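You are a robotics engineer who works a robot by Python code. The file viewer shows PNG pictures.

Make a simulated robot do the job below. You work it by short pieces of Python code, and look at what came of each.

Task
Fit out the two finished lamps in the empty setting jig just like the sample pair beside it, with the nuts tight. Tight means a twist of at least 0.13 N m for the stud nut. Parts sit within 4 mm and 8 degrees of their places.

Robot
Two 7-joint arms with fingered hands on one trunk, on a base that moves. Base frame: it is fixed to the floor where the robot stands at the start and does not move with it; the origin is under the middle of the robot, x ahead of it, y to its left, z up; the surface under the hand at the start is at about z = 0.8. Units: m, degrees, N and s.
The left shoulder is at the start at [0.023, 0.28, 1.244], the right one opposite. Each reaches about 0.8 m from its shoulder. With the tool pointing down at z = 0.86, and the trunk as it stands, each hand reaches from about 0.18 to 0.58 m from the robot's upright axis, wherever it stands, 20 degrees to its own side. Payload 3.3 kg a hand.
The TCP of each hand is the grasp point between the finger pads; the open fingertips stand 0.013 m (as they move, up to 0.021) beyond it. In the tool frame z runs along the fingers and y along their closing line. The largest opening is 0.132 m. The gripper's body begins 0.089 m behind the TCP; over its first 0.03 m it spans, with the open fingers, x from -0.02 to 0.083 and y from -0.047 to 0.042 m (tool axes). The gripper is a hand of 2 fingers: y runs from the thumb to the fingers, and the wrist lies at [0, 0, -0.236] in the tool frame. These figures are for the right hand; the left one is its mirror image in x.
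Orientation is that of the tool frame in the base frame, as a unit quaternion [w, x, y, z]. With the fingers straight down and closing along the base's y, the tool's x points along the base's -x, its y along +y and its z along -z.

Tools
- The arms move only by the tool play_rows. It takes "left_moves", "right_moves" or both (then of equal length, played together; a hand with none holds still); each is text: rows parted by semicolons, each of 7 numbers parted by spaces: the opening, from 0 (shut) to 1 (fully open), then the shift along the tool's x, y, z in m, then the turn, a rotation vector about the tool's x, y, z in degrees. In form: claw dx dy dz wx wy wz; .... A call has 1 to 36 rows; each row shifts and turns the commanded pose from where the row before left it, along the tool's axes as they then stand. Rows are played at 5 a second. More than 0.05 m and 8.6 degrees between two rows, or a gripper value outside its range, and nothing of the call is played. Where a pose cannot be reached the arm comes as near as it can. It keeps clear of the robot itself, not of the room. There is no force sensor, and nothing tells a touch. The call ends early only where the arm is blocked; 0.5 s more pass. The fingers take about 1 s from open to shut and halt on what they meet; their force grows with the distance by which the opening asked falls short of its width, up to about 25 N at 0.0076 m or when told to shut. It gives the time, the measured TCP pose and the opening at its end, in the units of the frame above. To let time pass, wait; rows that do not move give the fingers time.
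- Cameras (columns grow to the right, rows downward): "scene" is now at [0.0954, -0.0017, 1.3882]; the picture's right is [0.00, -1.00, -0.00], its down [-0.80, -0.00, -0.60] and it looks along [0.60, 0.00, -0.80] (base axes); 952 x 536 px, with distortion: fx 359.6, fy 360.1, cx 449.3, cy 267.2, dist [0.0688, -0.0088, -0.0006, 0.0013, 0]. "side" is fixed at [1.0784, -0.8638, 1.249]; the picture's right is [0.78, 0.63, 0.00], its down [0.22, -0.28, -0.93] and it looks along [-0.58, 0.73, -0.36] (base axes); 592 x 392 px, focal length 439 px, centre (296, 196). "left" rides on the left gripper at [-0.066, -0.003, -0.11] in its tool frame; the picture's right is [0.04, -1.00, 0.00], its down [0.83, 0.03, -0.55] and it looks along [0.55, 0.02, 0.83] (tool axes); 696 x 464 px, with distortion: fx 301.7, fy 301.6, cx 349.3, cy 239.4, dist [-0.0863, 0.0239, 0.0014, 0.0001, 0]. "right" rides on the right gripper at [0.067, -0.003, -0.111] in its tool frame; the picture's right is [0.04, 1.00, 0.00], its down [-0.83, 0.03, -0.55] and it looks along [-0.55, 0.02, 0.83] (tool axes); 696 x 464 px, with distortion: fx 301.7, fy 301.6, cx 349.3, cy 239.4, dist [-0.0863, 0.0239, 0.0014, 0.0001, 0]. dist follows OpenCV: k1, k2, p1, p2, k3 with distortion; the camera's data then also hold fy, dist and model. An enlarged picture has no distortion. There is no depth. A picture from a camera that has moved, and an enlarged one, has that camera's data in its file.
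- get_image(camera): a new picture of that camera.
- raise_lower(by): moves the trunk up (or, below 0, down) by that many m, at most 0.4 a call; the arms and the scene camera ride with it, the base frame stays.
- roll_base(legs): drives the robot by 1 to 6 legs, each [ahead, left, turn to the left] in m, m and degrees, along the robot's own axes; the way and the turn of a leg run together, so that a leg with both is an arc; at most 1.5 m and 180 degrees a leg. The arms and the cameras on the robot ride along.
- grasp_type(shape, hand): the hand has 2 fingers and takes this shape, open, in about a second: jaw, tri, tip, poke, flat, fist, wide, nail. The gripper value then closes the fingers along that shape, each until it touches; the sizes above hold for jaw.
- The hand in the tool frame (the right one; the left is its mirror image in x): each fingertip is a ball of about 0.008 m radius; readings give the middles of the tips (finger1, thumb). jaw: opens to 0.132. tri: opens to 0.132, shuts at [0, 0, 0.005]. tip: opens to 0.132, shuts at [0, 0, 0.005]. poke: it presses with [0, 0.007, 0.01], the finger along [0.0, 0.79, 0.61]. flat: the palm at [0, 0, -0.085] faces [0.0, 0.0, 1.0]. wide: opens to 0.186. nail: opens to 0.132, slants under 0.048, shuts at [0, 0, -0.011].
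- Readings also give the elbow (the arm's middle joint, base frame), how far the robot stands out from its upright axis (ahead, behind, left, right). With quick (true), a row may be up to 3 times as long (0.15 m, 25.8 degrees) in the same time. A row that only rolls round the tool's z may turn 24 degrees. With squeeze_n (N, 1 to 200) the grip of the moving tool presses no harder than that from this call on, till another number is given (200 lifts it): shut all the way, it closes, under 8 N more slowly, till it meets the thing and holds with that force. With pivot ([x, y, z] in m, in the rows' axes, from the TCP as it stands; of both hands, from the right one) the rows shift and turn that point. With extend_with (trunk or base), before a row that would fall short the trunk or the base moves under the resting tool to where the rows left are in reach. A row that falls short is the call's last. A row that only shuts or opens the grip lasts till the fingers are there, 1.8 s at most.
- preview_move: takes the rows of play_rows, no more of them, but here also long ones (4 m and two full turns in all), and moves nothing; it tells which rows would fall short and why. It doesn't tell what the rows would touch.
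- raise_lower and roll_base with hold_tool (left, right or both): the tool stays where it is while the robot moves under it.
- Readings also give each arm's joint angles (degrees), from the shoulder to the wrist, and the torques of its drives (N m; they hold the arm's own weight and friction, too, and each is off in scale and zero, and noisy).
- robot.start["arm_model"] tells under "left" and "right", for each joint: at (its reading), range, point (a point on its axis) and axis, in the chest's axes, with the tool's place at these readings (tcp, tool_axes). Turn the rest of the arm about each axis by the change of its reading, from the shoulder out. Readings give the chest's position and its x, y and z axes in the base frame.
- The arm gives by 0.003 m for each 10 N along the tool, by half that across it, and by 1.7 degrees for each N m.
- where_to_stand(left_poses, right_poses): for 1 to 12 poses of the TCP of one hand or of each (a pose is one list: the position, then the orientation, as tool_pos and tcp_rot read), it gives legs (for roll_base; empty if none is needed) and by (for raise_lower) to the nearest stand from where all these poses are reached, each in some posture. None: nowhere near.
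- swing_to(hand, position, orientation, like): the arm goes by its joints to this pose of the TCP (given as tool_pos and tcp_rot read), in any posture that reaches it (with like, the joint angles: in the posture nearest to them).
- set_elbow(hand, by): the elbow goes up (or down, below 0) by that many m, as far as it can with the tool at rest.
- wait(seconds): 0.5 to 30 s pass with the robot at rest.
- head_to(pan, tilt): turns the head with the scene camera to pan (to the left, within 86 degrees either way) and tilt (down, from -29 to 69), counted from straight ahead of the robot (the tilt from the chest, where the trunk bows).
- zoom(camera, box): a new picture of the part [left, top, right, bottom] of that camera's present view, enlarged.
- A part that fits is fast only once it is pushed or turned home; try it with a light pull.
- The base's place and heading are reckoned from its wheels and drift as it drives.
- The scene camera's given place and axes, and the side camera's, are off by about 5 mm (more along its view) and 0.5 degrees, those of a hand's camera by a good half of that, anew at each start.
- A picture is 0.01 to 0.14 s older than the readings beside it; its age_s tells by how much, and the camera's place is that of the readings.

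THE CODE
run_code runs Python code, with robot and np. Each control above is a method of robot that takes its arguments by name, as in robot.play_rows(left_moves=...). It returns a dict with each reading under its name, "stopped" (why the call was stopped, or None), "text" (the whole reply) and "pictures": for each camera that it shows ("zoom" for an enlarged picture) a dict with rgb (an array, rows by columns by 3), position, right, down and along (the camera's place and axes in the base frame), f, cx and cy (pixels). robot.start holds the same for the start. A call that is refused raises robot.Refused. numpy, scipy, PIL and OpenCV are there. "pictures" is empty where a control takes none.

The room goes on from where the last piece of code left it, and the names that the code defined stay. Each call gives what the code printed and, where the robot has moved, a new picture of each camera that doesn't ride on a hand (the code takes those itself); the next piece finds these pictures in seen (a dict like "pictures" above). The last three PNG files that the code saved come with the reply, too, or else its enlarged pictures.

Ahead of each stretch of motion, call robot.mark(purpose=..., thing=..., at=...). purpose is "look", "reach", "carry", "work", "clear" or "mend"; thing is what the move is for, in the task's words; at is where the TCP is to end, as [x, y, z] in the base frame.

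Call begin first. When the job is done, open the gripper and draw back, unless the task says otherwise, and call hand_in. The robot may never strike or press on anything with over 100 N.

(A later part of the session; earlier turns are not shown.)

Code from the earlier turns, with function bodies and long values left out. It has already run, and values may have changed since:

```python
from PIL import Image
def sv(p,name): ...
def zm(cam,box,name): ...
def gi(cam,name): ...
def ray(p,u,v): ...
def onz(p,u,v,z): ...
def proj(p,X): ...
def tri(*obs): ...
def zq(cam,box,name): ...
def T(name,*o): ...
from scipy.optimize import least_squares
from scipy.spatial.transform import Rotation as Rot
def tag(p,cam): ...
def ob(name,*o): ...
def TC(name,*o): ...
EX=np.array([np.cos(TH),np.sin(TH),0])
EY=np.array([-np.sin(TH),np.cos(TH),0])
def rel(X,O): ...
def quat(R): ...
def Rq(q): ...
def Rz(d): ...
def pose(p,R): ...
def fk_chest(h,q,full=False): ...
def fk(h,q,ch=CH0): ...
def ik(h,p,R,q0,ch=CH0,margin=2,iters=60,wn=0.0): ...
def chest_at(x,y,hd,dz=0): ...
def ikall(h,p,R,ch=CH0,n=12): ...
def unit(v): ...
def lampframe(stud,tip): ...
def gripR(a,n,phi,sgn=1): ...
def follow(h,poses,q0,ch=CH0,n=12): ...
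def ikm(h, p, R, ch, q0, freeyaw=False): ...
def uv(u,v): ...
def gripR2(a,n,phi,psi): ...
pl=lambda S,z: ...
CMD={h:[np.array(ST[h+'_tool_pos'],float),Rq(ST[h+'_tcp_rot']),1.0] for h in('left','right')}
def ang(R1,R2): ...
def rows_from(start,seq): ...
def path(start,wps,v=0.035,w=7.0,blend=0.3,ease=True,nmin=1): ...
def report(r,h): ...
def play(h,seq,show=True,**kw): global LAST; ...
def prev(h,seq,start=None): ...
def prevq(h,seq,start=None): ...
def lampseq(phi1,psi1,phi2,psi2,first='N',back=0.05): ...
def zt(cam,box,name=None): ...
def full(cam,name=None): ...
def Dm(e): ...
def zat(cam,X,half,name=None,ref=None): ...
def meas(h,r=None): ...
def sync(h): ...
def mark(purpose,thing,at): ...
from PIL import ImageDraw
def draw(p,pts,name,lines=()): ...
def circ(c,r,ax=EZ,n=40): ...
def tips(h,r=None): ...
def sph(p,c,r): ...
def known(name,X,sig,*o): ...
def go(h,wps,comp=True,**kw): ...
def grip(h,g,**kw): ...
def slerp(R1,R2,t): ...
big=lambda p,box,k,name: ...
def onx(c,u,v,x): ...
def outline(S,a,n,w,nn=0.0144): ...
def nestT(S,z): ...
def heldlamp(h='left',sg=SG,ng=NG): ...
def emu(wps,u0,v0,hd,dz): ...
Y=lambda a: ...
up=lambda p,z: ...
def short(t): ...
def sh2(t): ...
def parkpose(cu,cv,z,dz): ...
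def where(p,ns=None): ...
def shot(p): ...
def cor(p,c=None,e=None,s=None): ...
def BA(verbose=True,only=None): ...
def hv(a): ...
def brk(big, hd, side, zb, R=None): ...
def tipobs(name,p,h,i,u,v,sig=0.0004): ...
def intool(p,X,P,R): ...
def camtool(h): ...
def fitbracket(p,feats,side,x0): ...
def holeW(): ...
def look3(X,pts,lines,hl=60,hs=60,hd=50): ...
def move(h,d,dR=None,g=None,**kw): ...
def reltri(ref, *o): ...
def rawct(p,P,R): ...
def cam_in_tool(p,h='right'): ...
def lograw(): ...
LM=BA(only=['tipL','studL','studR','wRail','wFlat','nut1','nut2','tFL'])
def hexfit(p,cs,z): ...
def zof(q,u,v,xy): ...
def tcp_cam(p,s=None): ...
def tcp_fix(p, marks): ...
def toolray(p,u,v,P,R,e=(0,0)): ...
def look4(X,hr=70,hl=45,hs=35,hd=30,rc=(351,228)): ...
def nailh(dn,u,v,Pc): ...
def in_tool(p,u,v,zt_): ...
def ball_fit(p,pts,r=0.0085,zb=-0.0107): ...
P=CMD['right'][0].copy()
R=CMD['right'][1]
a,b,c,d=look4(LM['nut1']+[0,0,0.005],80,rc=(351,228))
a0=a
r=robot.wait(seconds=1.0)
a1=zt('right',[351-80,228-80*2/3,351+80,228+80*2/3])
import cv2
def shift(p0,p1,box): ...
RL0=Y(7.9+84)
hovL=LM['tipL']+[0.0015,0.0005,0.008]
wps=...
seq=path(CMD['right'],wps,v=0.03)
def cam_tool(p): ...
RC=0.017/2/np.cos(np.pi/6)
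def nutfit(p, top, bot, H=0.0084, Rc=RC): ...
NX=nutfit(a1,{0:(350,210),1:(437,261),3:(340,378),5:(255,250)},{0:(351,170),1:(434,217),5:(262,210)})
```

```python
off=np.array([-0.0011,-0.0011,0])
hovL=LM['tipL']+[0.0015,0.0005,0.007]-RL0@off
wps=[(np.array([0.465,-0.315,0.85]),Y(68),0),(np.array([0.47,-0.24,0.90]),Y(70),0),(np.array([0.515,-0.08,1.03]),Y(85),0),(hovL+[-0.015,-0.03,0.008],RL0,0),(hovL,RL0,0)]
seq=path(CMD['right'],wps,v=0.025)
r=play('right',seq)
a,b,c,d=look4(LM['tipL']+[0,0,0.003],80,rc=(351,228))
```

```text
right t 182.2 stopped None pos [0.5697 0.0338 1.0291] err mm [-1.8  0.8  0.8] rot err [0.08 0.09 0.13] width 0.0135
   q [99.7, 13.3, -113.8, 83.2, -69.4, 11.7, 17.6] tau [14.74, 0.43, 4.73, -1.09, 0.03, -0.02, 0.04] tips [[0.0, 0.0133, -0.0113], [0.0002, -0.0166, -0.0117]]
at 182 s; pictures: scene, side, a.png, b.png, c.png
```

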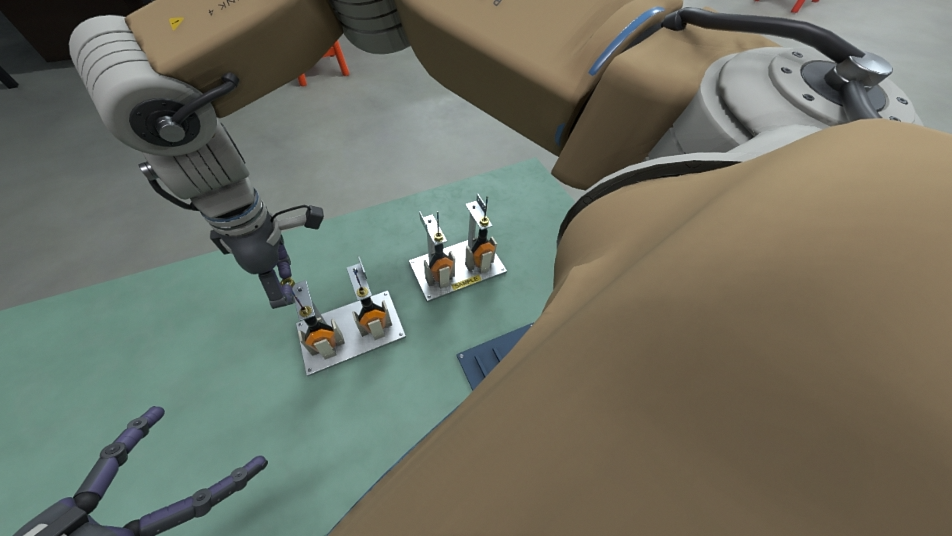

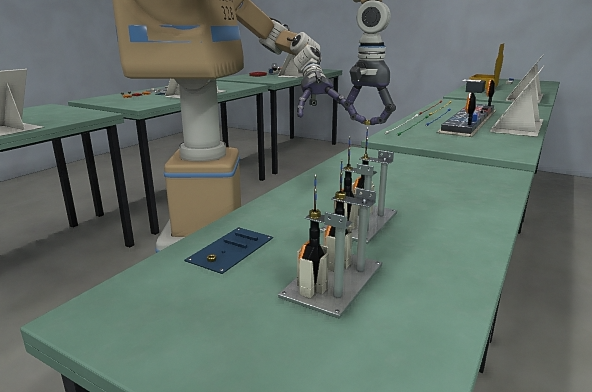

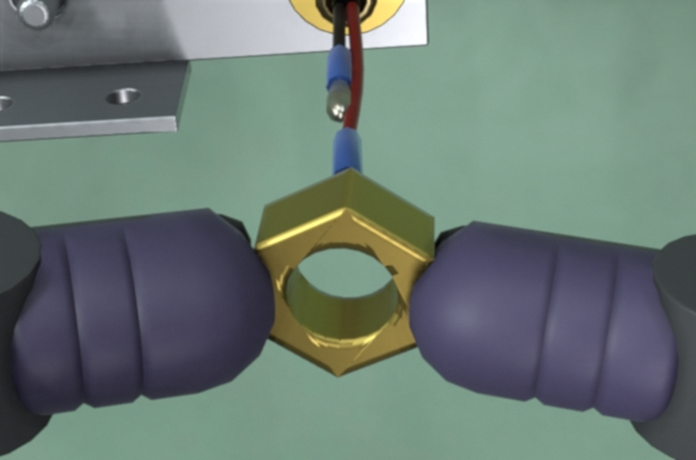

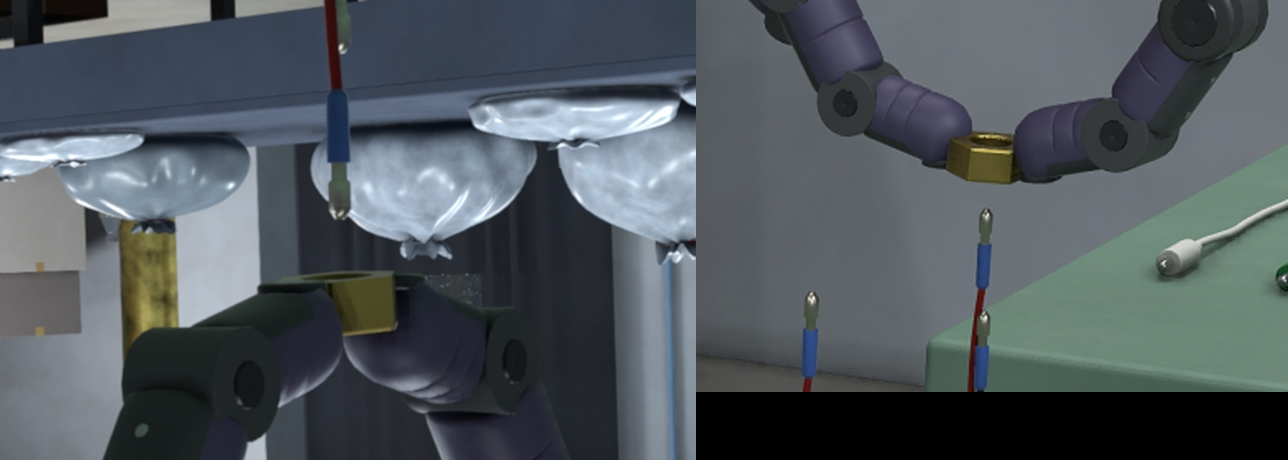

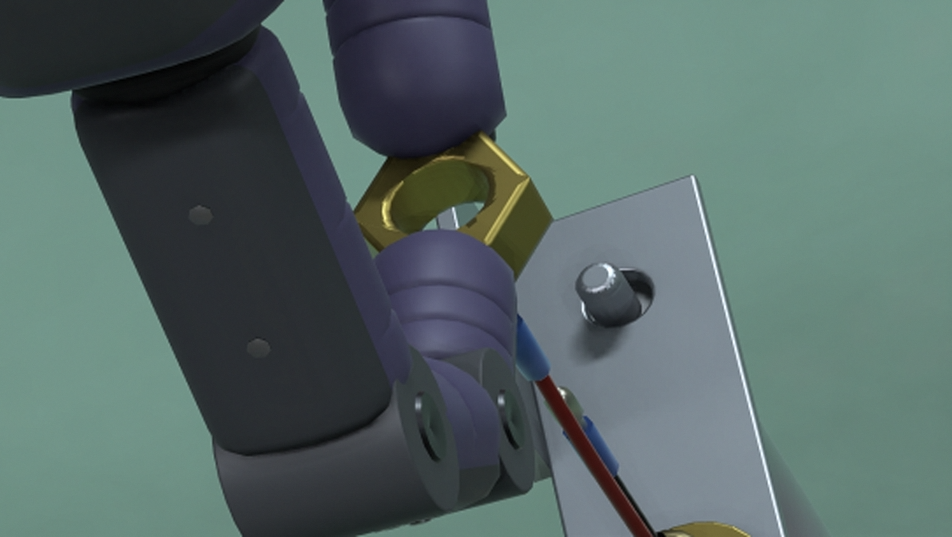

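```python
X=reltri(LM['tipL'],(b,(336,277),(340,221)),(d,(288,176),(290,208)))
Pc,Rc_=tcp_cam(a,np.zeros(6)); print('by cam',(Pc+Rc_@NX[:3]-LM['tipL'])*1000)
pf=full('right'); draw(pf,[LM['studL'],LM['pinL'],LM['tipL'],LM['tipR'],LM['studR']],'a')
zs=zat('right',LM['studL'],40,ref=pf); draw(zs,[LM['studL']],'b')
```

```text
rel mm [-0.4211 -0.8817  8.1335] [0.31 0.31]
by cam [ 0.797  -0.1511  8.2039]
at 182 s; pictures: a.png, b.png
```

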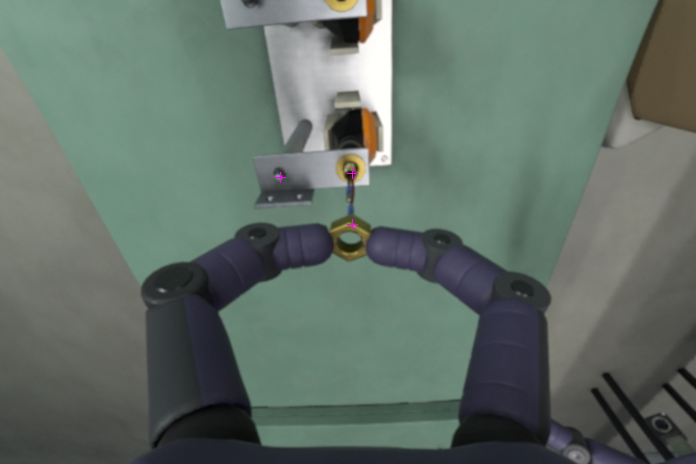

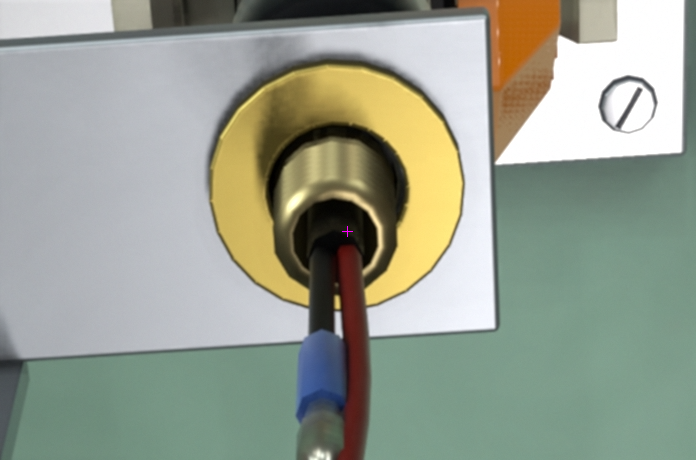

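```python
P2,R2,t=tcp_fix(zs,[('studL',(336,237))]); print(t)
qa=cor(a,s=np.zeros(6)); qa=dict(qa); qa['position']=qa['position']+t
for uv_,z_ in [((177,118),0.966),((177,131),0.966),((190,62),0.9465),((428,45),0.9465),((35,12),0.953)]:
    Y_=onz(qa,*uv_,z_)-LM['studL']; print(uv_,Y_@EX*1000,Y_@EY*1000)
zf=zt('right',[230,140,380,240],'a')
zd=zt('right',[140,200,320,320],'b')
s_=zat('side',LM['studL']+[0.02,0,0],25,'c')
```

```text
[-0.0008 -0.0004 -0.0001]
(177, 118) 26.331494004541277 13.53889658626393
(177, 131) 26.621783587653336 15.698290618191255
(190, 62) 26.22148589085421 13.190948107530247
(428, 45) -12.393683773303794 12.702418996194279
(35, 12) 47.875152830019694 0.5988100237868191
at 182 s; pictures: a.png, b.png, c.png
```

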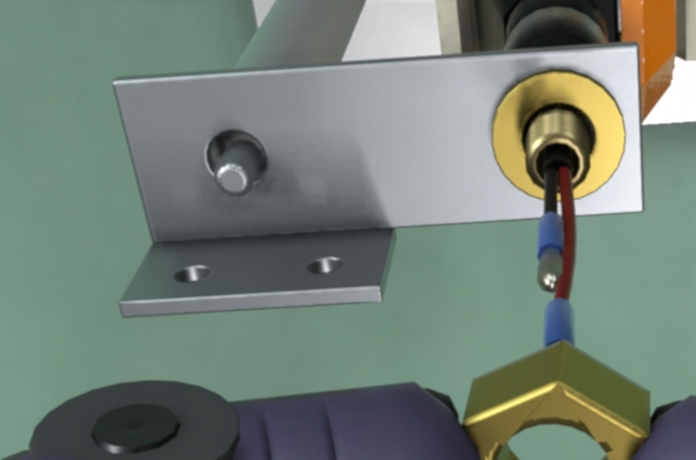

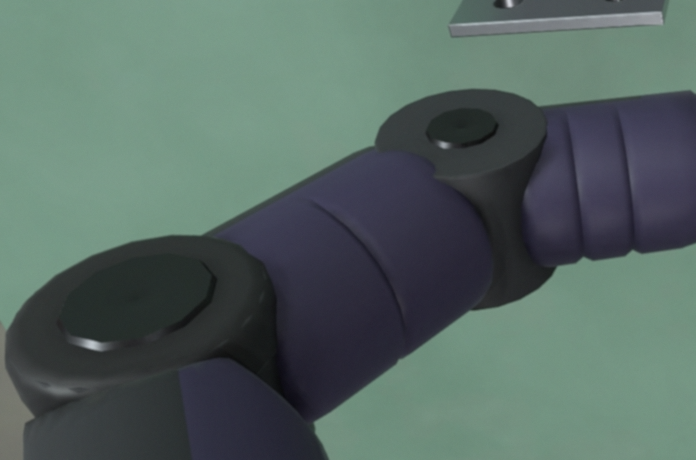

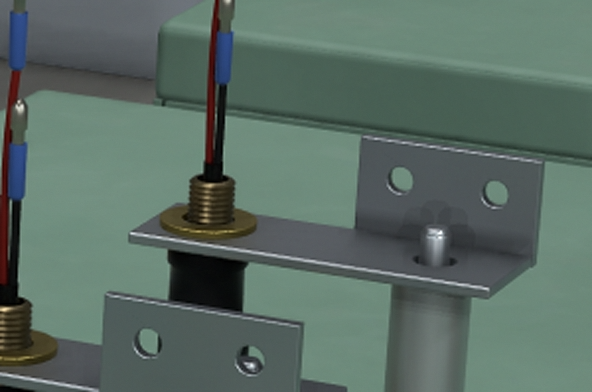

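```python
RL0=Y(7.9+87)
P=CMD['right'][0].copy(); R=CMD['right'][1]
wps=[(P+[0,0.0007,-0.008],R,0),(P+[-0.0003,0.001,-0.0695],RL0,0)]
r=play('right',path(CMD['right'],wps,v=0.008))
a,b,c,d=look4(LM['studL']+[0,0,0.003],80,rc=(351,228))
```

```text
right t 184.7 stopped None pos [0.5707 0.032  0.9588] err mm [-0.5 -2.   0. ] rot err [-0.33  0.16 -0.03] width 0.0135
   q [90.9, 10.6, -117.9, 75.8, -63.2, 7.3, 11.5] tau [15.1, -0.29, 4.57, -0.82, 0.03, -0.06, 0.08] tips [[0.0, 0.0133, -0.0113], [0.0002, -0.0166, -0.0117]]
at 185 s; pictures: scene, side, a.png, b.png, c.png
```

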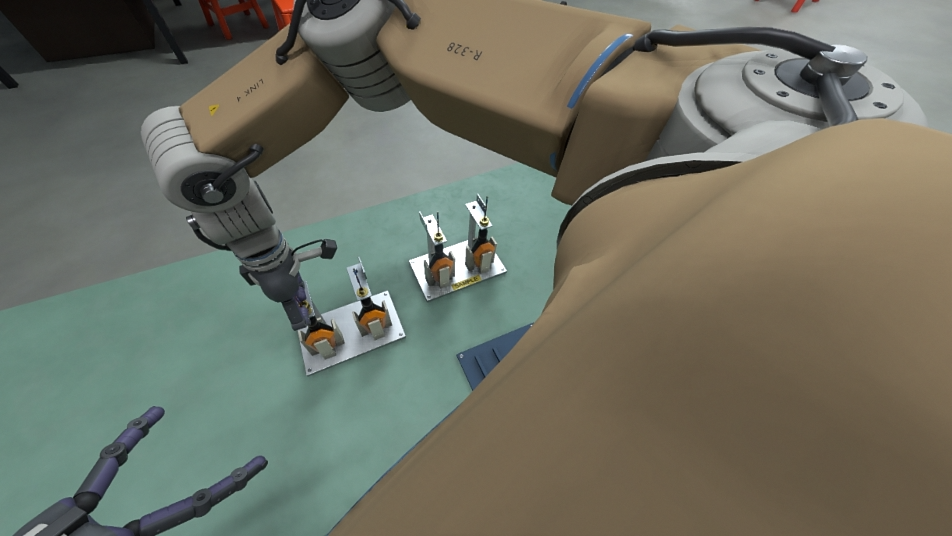

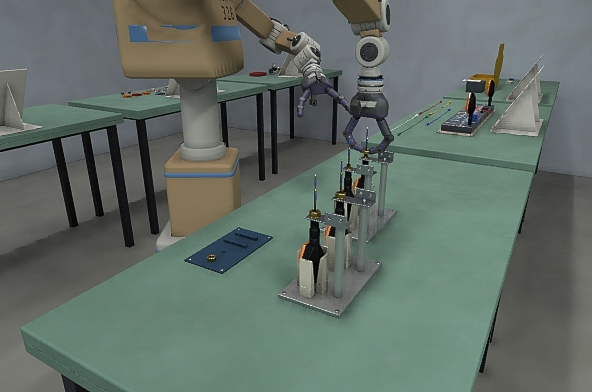

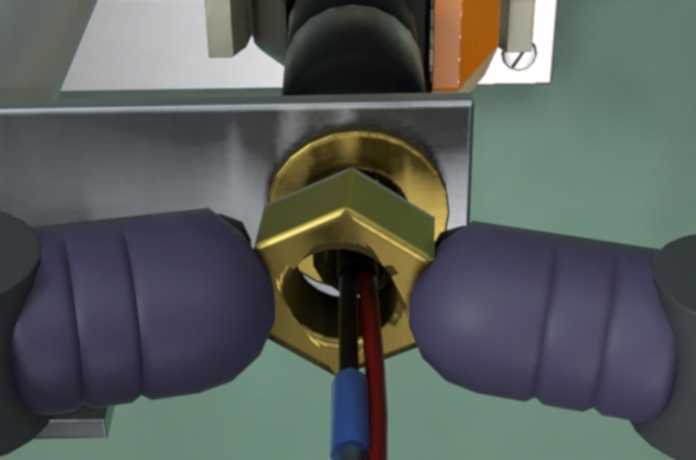

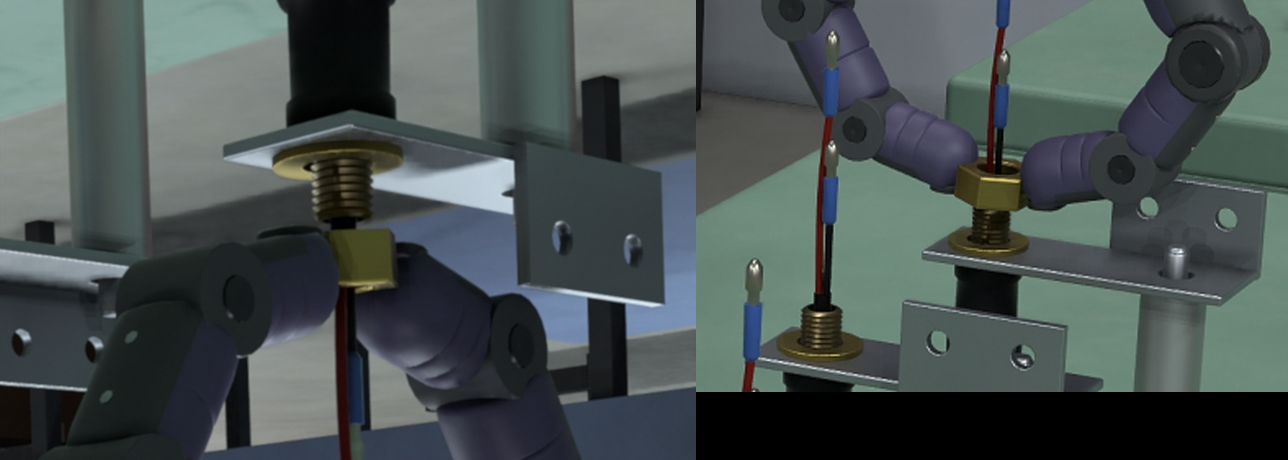

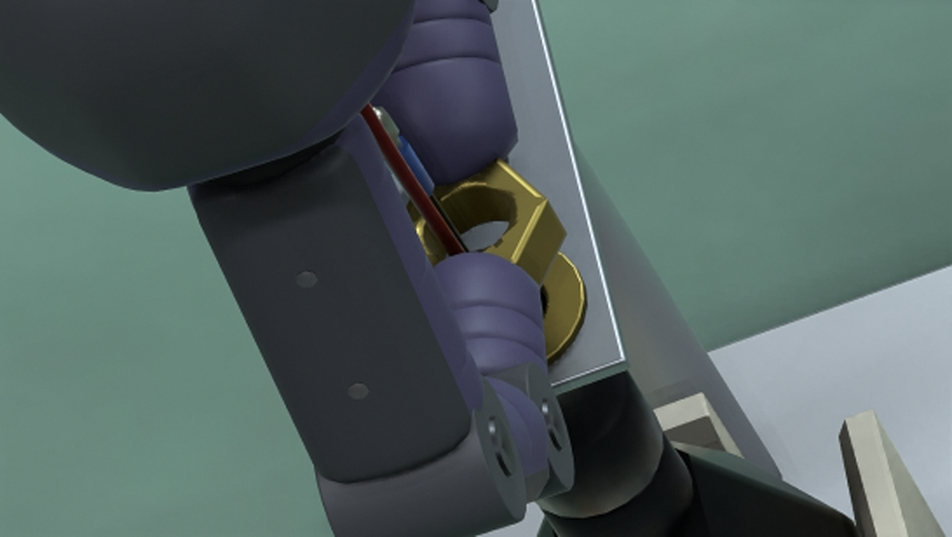

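```python
def hexlines(C,R,H=0.0084,Rc=RC):
    # C bottom centre (world), R tool-like rotation (z down)
    B=[C+R@np.array([Rc*np.cos(k*np.pi/3),Rc*np.sin(k*np.pi/3),0]) for k in range(7)]; T=[x-R[:,2]*H for x in B]
    return [B,T]+[[B[k],T[k]] for k in range(6)]
def cyl(C,r,n=24): return [C+r*np.array([np.cos(t),np.sin(t),0]) for t in np.linspace(0,2*np.pi,n+1)]
def big(p,name,k=2,lines=(),sh=(0,0)):
    q=cor(p); im=Image.fromarray(p['rgb']).convert('RGB').resize((p['rgb'].shape[1]*k,p['rgb'].shape[0]*k),Image.BICUBIC); dd=ImageDraw.Draw(im)
    for Ls in lines: dd.line([tuple((proj(q,X)+sh+0.5)*k-0.5) for X in Ls],fill=(0,255,255))
    im.save(name+'.png')
bz=zat('left',LM['studL']+[0,0,0.001],22); dz=zat('side',LM['studL']+[0,0,0.001],12)
sv(bz,'a.png'); sv(dz,'b.png')
print(proj(cor(bz),LM['studL']),proj(cor(dz),LM['studL']))
```

```text
[350.5655 220.0105] [296.0758 200.5877]
at 185 s; pictures: a.png, b.png
```

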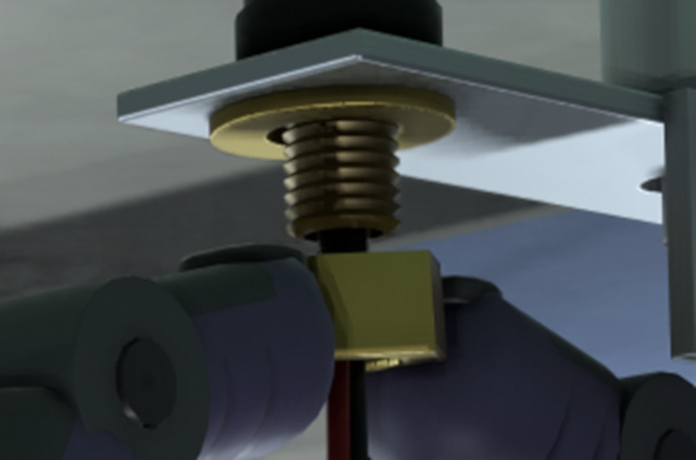

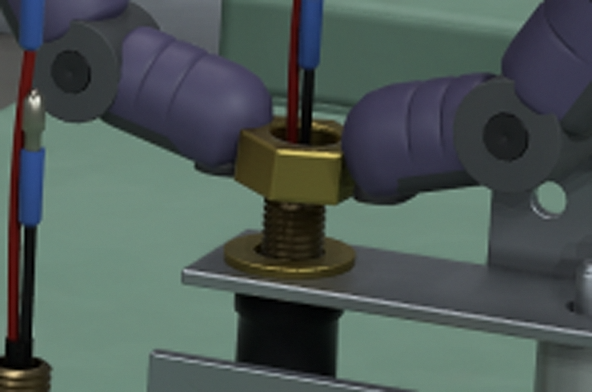

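```python
eS=(np.array([212,180])-proj(cor(s_),LM['studL']))*dz['f']/s_['f']; print('side shift',eS, proj(cor(dz),LM['studL'])+eS)
eL=np.array([344,229])-proj(cor(bz),LM['studL'])
def nutworld(obs,psi,C0,H=0.0084,wt=0.3):
    # obs: (picture, shift, {(k,top):(u,v)})
    def pose(x): return C0+x[:3], Rot.from_rotvec(x[3:]).as_matrix()@Y(psi)
    def res(x):
        C,R=pose(x); e=[]
        for p,sh,D in obs:
            q=cor(p); s=np.linalg.norm(q['position']-C0)/q['f']*1000
            for (k,tp),uv_ in D.items():
                X=C+R@np.array([RC*np.cos(k*np.pi/3),RC*np.sin(k*np.pi/3),-H*tp]); e.append((proj(q,X)+sh-np.array(uv_))*s)
        return np.concatenate(e+[np.degrees(x[3:])*wt*0.1])
    s=least_squares(res,np.zeros(6),x_scale=[1e-3]*3+[.02]*3); print('rel mm',s.x[:3]*1000,'rot',np.degrees(s.x[3:]),'res',np.round(s.fun,2)); return pose(s.x)
for k in range(6): print(k,np.round(np.degrees(np.arctan2(*(RL0@[np.cos(k*np.pi/3),np.sin(k*np.pi/3),0])[1::-1]))%360,1))
C,Rn=nutworld([(dz,eS,{(1,0):(236,178),(0,0):(273,198),(5,0):(339,201),(1,1):(240,128),(0,1):(279,157),(5,1):(342,153)}),(bz,eL,{(2,0):(313,254),(3,0):(430,252),(3,1):(437,357),(4,1):(446,358)})],94.9,LM['studL'])
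big(bz,'a',2,hexlines(C,Rn)+[cyl(LM['studL'],0.005)],eL); big(dz,'b',2,hexlines(C,Rn)+[cyl(LM['studL'],0.005),cyl(LM['studL']-[0,0,0.0085],0.005)],eS)
```

```text
side shift [-1.5515 -2.1887] [294.5243 198.399 ]
0 274.9
1 214.9
2 154.9
3 94.9
4 34.9
5 334.9
rel mm [ 1.2202 -1.6091  2.7098] rot [1.396  5.0611 3.3752] res [-0.57  0.5  -0.14  0.69 -0.25  0.76 -0.17  0.09 -0.03 -1.16  0.36 -0.    0.1   0.22  0.04 -0.07 -0.05  0.05  0.75  0.65  0.04  0.15  0.1 ]
at 185 s; pictures: a.png, b.png
```

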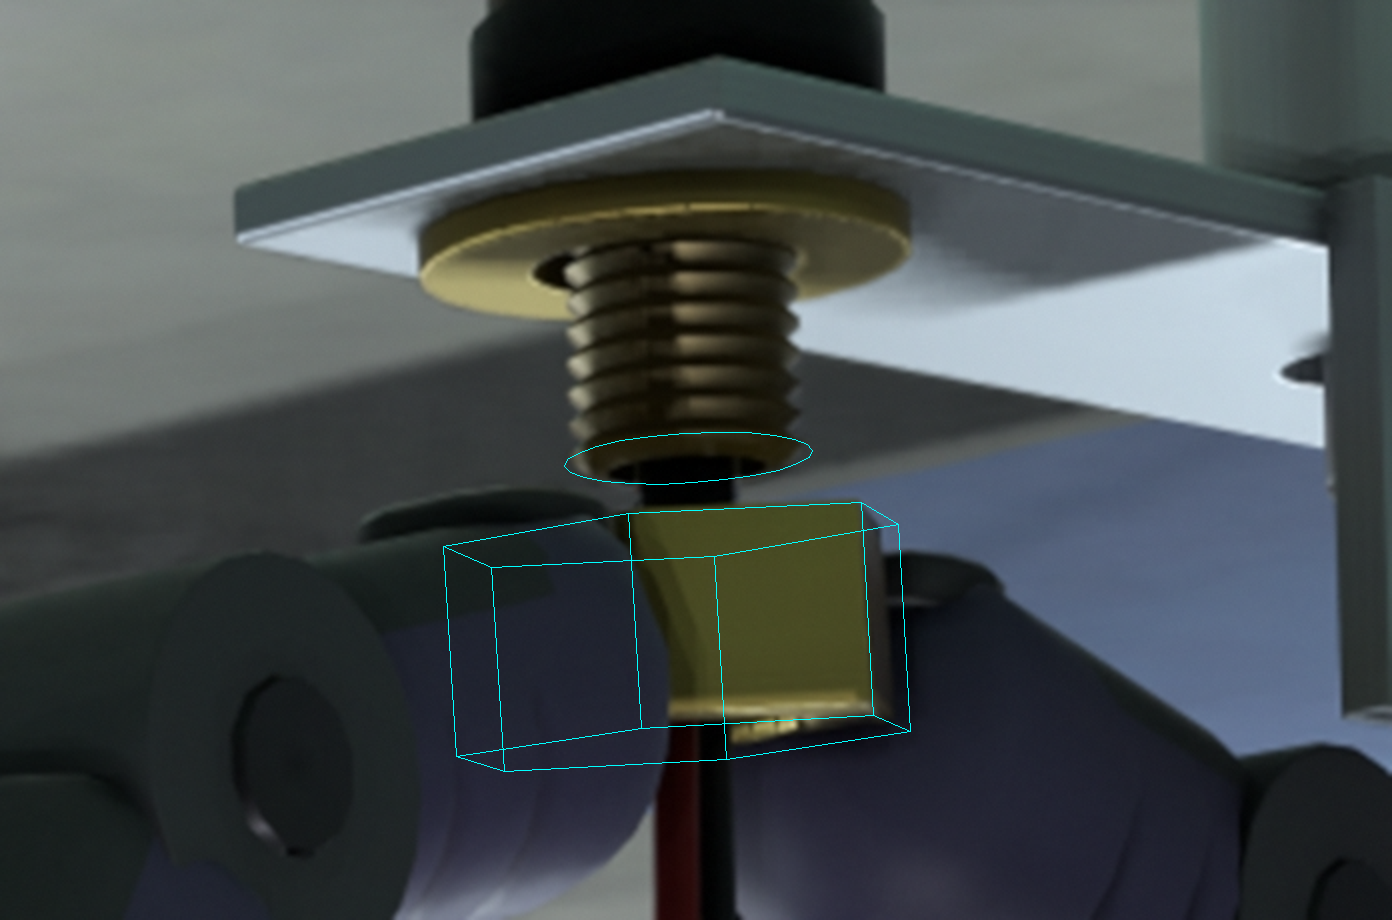

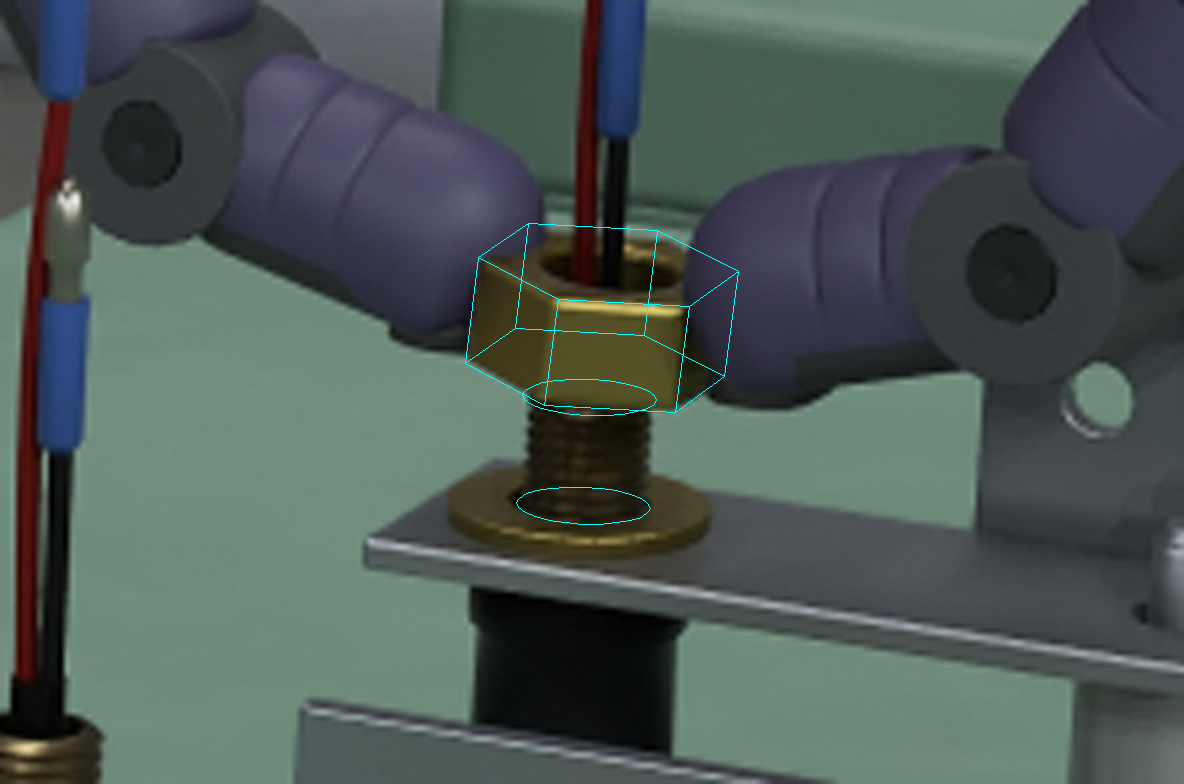

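```python
r=move('right',[[-0.0013,0.0016,-0.0008],[-0.0013,0.0016,-0.003]],v=0.0015,ease=False)
a=zt('right',[351-80,228-80*2/3,351+80,228+80*2/3]); sv(a,'c.png')
bz=zat('left',LM['studL']+[0,0,0.001],22); dz=zat('side',LM['studL']+[0,0,0.001],12)
sv(bz,'a.png'); sv(dz,'b.png')
print(proj(cor(bz),LM['studL']),proj(cor(dz),LM['studL']))
```

```text
right t 185.7 stopped None pos [0.569  0.0328 0.9554] err mm [-0.9 -2.8 -0.4] rot err [-0.25  0.08  0.04] width 0.0135
   q [90.5, 10.2, -118.0, 75.4, -63.0, 7.1, 11.5] tau [14.86, 0.26, 4.49, -0.76, 0.03, -0.06, 0.09] tips [[0.0, 0.0133, -0.0113], [0.0002, -0.0166, -0.0117]]
[350.3154 214.301 ] [296.0758 200.5877]
at 186 s; pictures: scene, side, c.png, a.png, b.png
```

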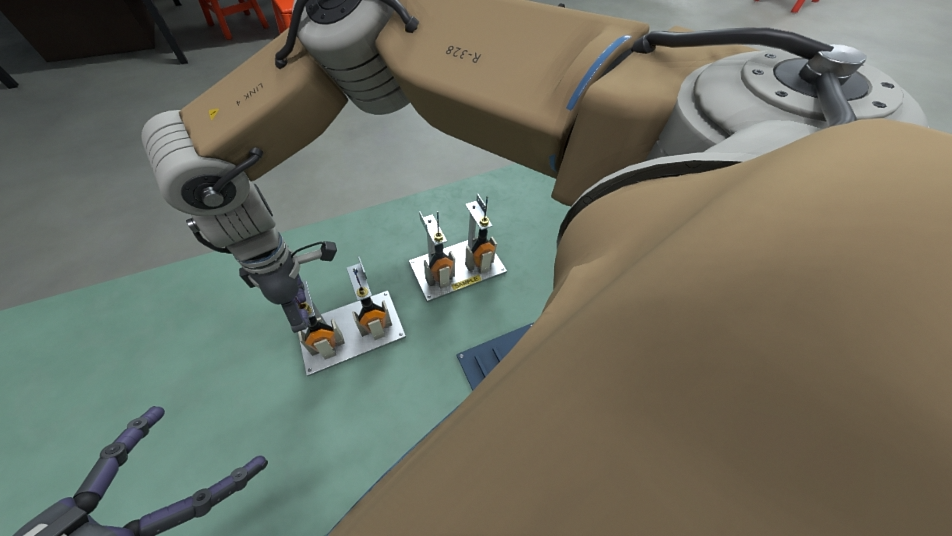

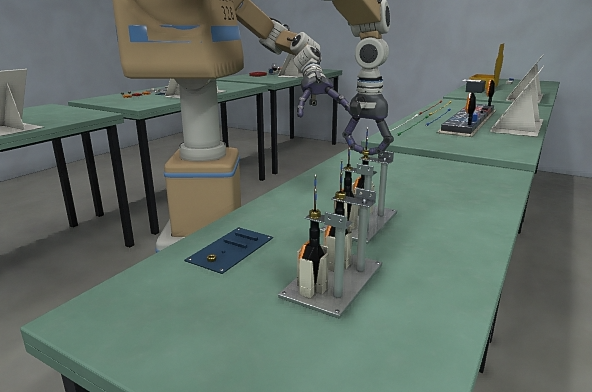

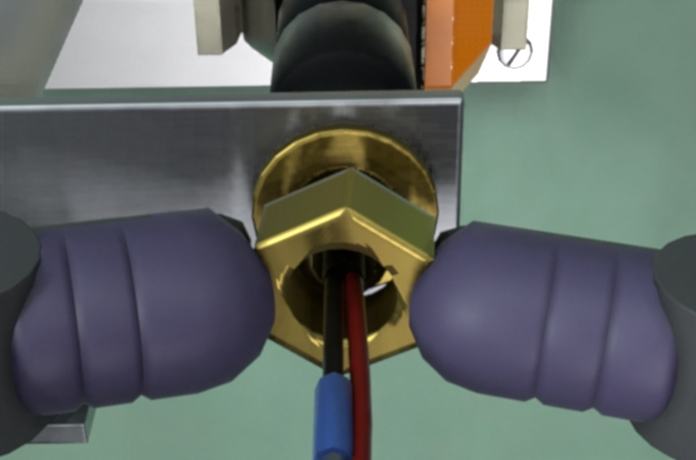

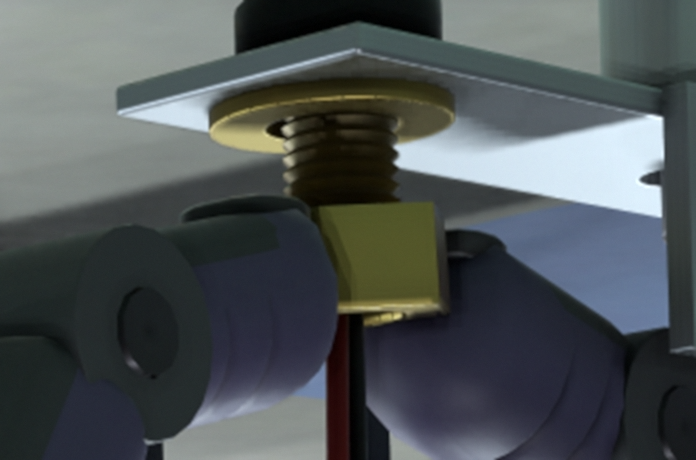

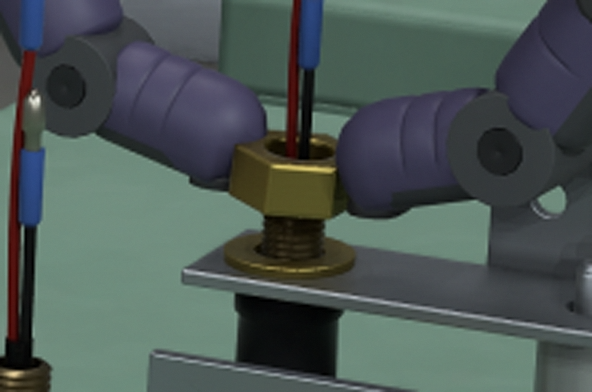

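```python
def lk(X,hl=22,hd=12,hr=80):
    a=zt('right',[351-hr,228-hr*2/3,351+hr,228+hr*2/3]); bz=zat('left',X,hl); dz=zat('side',X,hd)
    W=Image.new('RGB',(696+592,460)); W.paste(Image.fromarray(bz['rgb']),(0,0)); W.paste(Image.fromarray(dz['rgb']),(696,0)); W.save('b.png'); sv(a,'a.png')
    return a,bz,dz
a0,b0,d0=a,bz,dz
r=move('right',[[0,0.0003,-0.0018]],v=0.001,ease=False)
a,bz,dz=lk(LM['studL']+[0,0,0.001])
print('nut in hand',shift(a0,a,(275,175,420,245)),'nut side',shift(d0,dz,(235,165,335,215)),'finger side',shift(d0,dz,(455,105,545,200)))
```

```text
right t 186.6 stopped None pos [0.5689 0.0347 0.9533] err mm [-0.9 -1.2 -0.7] rot err [-0.25  0.08  0.04] width 0.0129
   q [90.2, 9.9, -118.1, 74.9, -62.9, 7.2, 11.4] tau [15.78, 0.41, 4.67, -0.77, -0.08, -0.02, 0.09] tips [[0.0, 0.0133, -0.0113], [0.0002, -0.0166, -0.0117]]
nut in hand (np.float64(0.4166368842124939), np.float64(-0.8439084589481354), np.float32(0.88950336)) nut side (np.float64(-2.677174150943756), np.float64(12.094677284359932), np.float32(0.91851944)) finger side (np.float64(-0.6062499582767487), np.float64(11.009352566674352), np.float32(0.9395747))
at 187 s; pictures: scene, side, b.png, a.png
```

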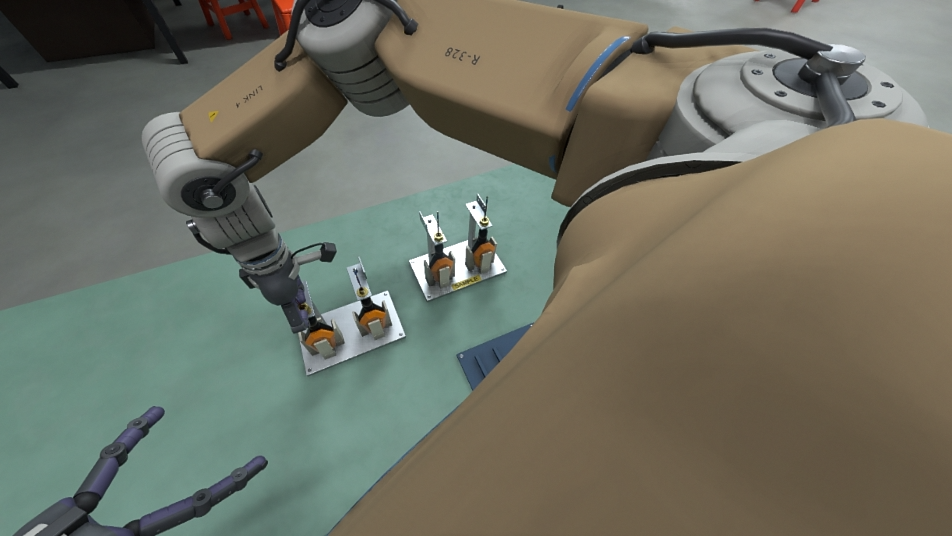

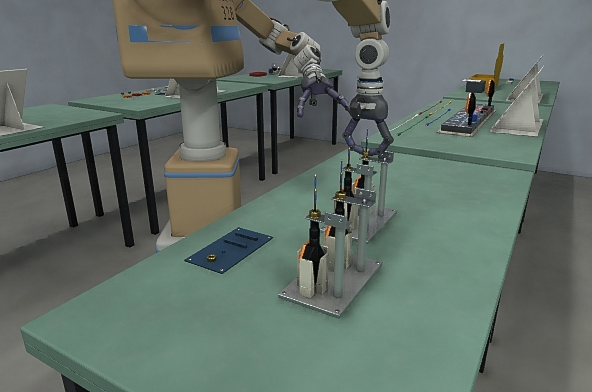

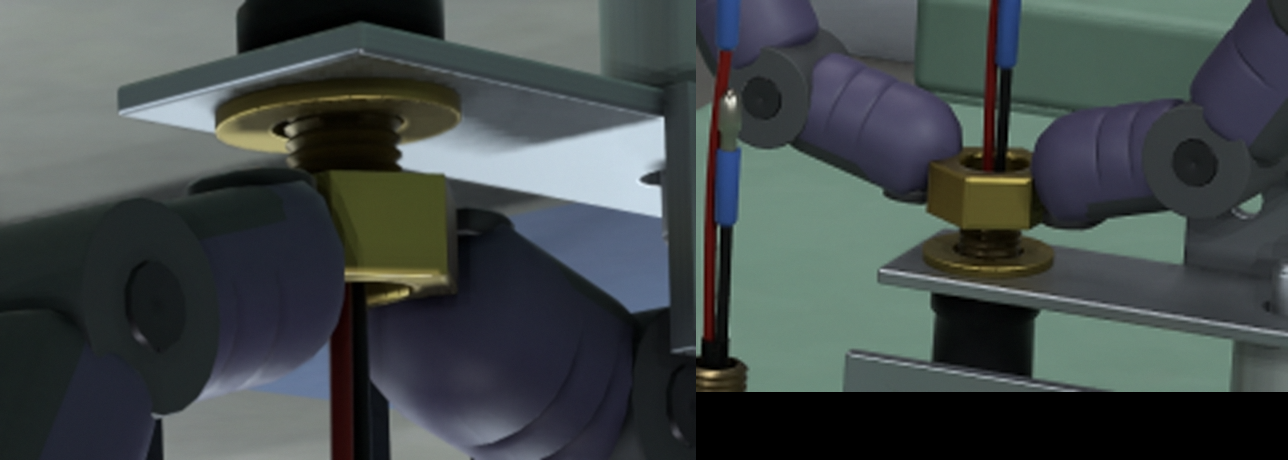

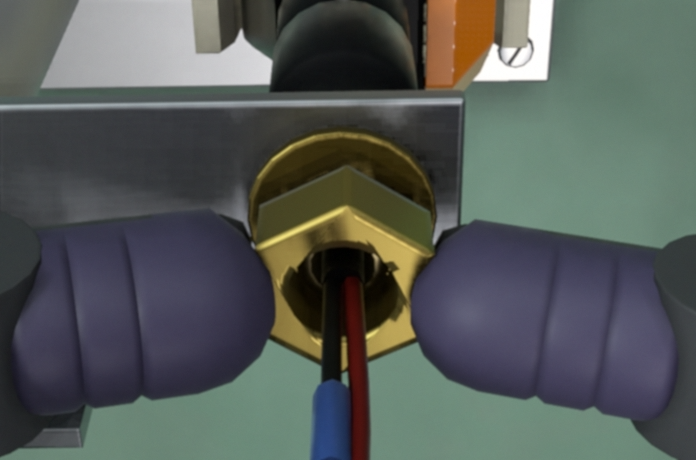

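```python
a0,b0,d0=a,bz,dz
r=move('right',[[0,0,-0.0015]],v=0.001,ease=False)
a,bz,dz=lk(LM['studL']+[0,0,0.001])
print('nut in hand',shift(a0,a,(275,175,420,245)),'nut side',shift(d0,dz,(235,177,335,227)),'finger side',shift(d0,dz,(455,115,545,210)),'bracket',shift(d0,dz,(170,255,220,300)))
```

```text
right t 187.2 stopped None pos [0.5683 0.0349 0.9529] err mm [-1.5 -1.   0.4] rot err [-0.25  0.08  0.04] width 0.0132
   q [90.1, 9.9, -118.1, 74.9, -62.8, 7.0, 11.4] tau [14.5, 0.15, 4.36, -0.55, -0.09, 0.09, 0.08] tips [[0.0, 0.0133, -0.0113], [0.0002, -0.0166, -0.0117]]
nut in hand (np.float64(0.5640560686588287), np.float64(4.366832613945007), np.float32(0.99263257)) nut side (np.float64(-0.731476902961731), np.float64(0.5985938012599945), np.float32(0.97996724)) finger side (np.float64(-1.372734159231186), np.float64(4.712320953607559), np.float32(0.9713771)) bracket (np.float64(0.1799170821905136), np.float64(0.7568196058273315), np.float32(0.9745357))
at 187 s; pictures: scene, side, b.png, a.png
```

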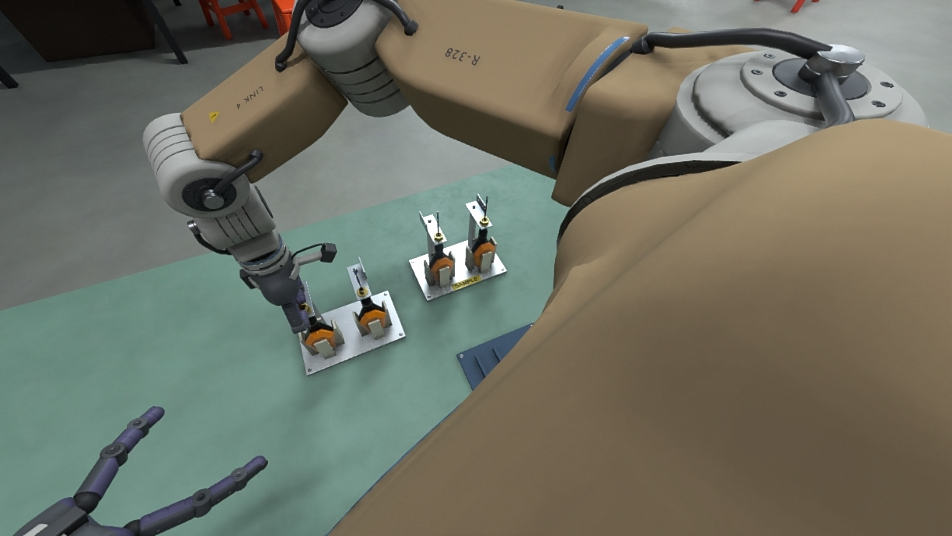

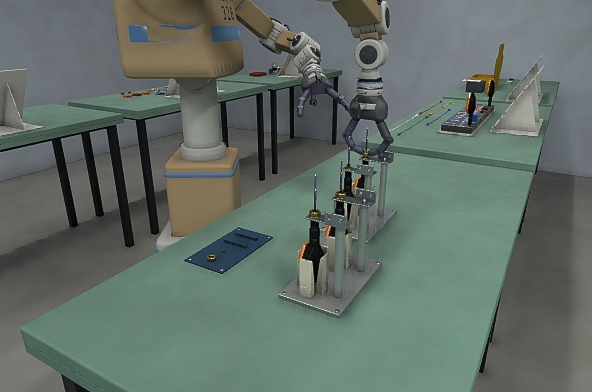

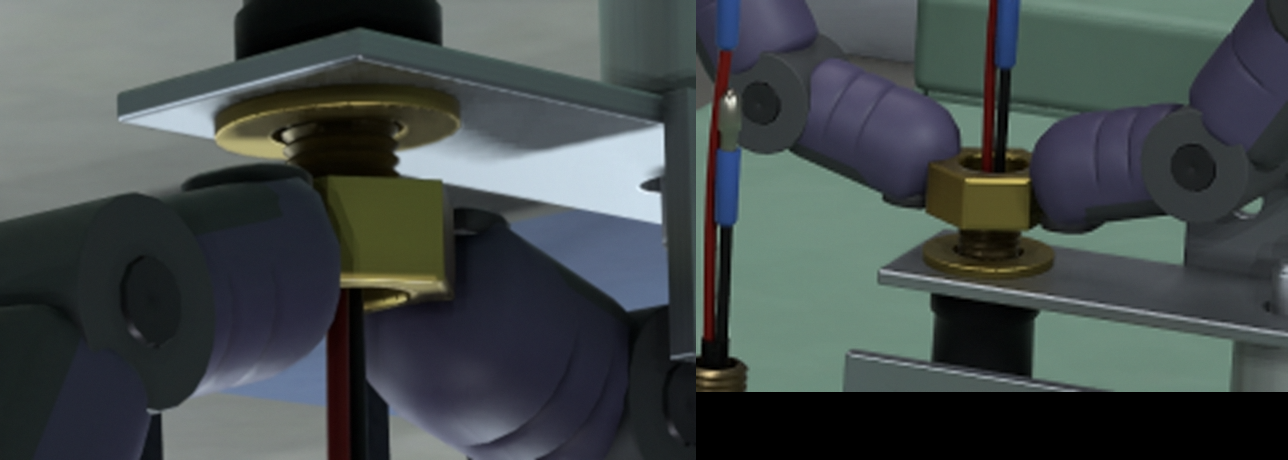

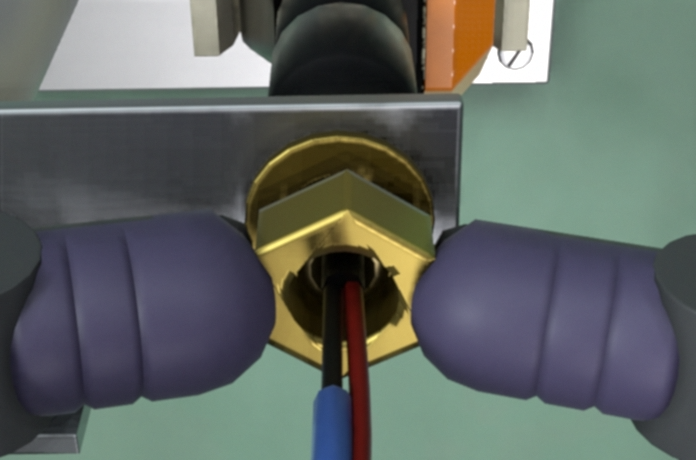

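```python
off=np.array([-0.0009,-0.0011,0])
CL=CMD['right'][0]+CMD['right'][1]@off; print('axis cmd',CL)
def turn(C,psi0,psi1,z0,z1,g,off,w=8.0):
    n=int(np.ceil(abs(psi1-psi0)/w)); out=[]
    for i in range(1,n+1):
        t=i/n; R=Y(psi0+(psi1-psi0)*t); out.append((np.array([C[0],C[1],z0+(z1-z0)*t])-R@off,R,g))
    return out
z0=CL[2]
seq=turn(CL,94.9,-25.1,z0,z0-0.0004,0,off)
print(prevq('right',seq))
mark('work','nut',seq[-1][0])
a0,b0,d0=a,bz,dz
r=play('right',seq)
a,bz,dz=lk(LM['studL']+[0,0,0.001])
```

```text
axis cmd [0.5708 0.0369 0.9525]
every row is in reach
right t 190.6 stopped None pos [0.5709 0.0356 0.9532] err mm [ 0.4 -2.7  1.1] rot err [-0.43  0.22  0.07] width 0.0132
   q [85.1, 11.5, -106.3, 71.1, -72.1, 0.8, 125.0] tau [14.69, -0.58, 4.84, -0.72, 0.21, -0.07, 0.01] tips [[0.0, 0.0133, -0.0113], [0.0002, -0.0166, -0.0117]]
at 191 s; pictures: scene, side, b.png, a.png
```

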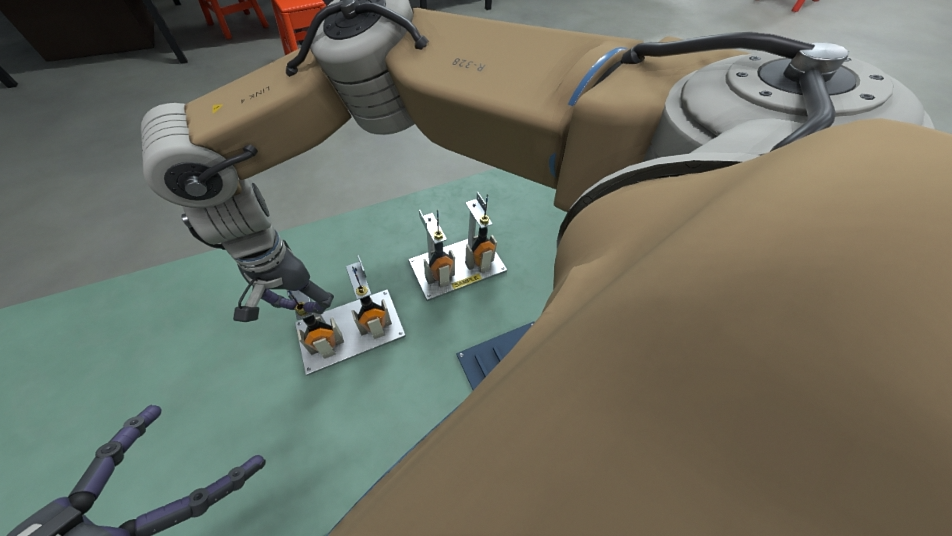

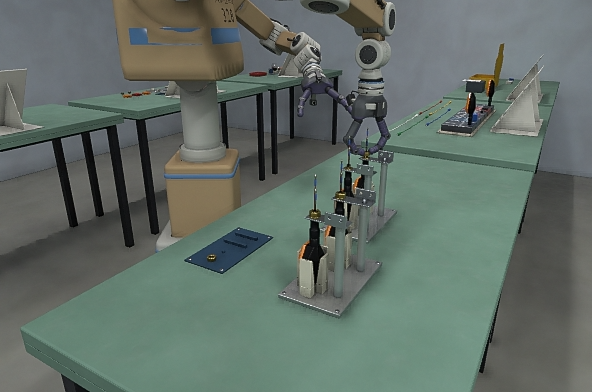

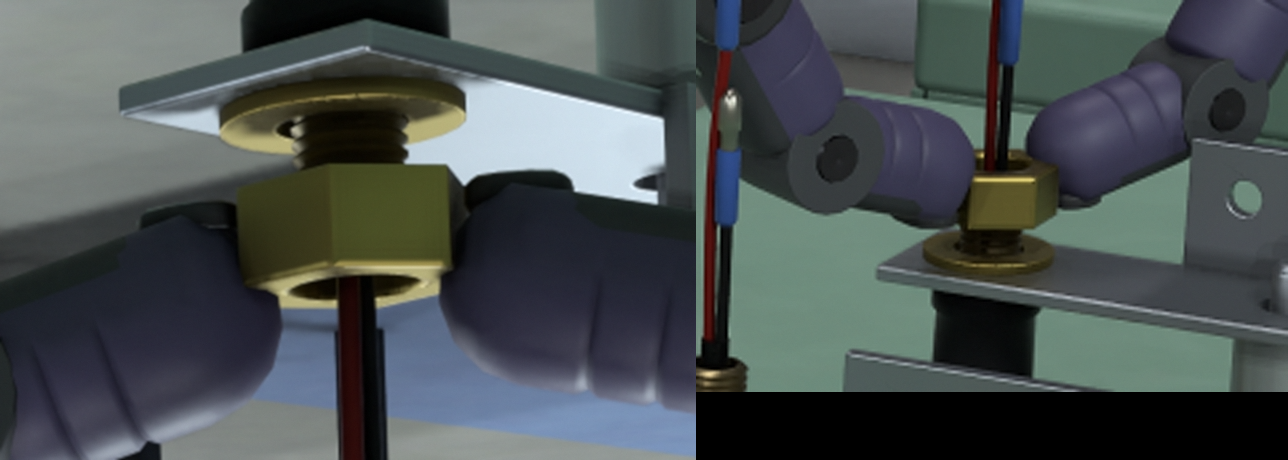

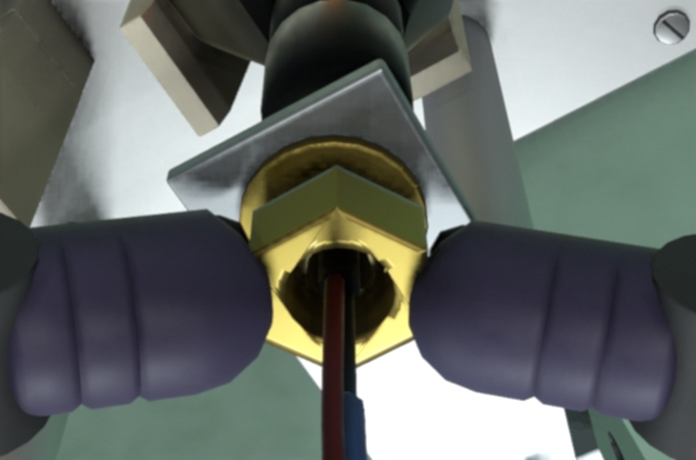

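```python
pf=zt('right',[330,170,510,290],'a')
sc=zat('scene',LM['studL']+EX*0.015+EY*0.01,25,'b')
lf=zat('left',LM['studL']+EX*0.015+EY*0.01,45,'c')
```

```text
at 191 s; pictures: a.png, b.png, c.png
```

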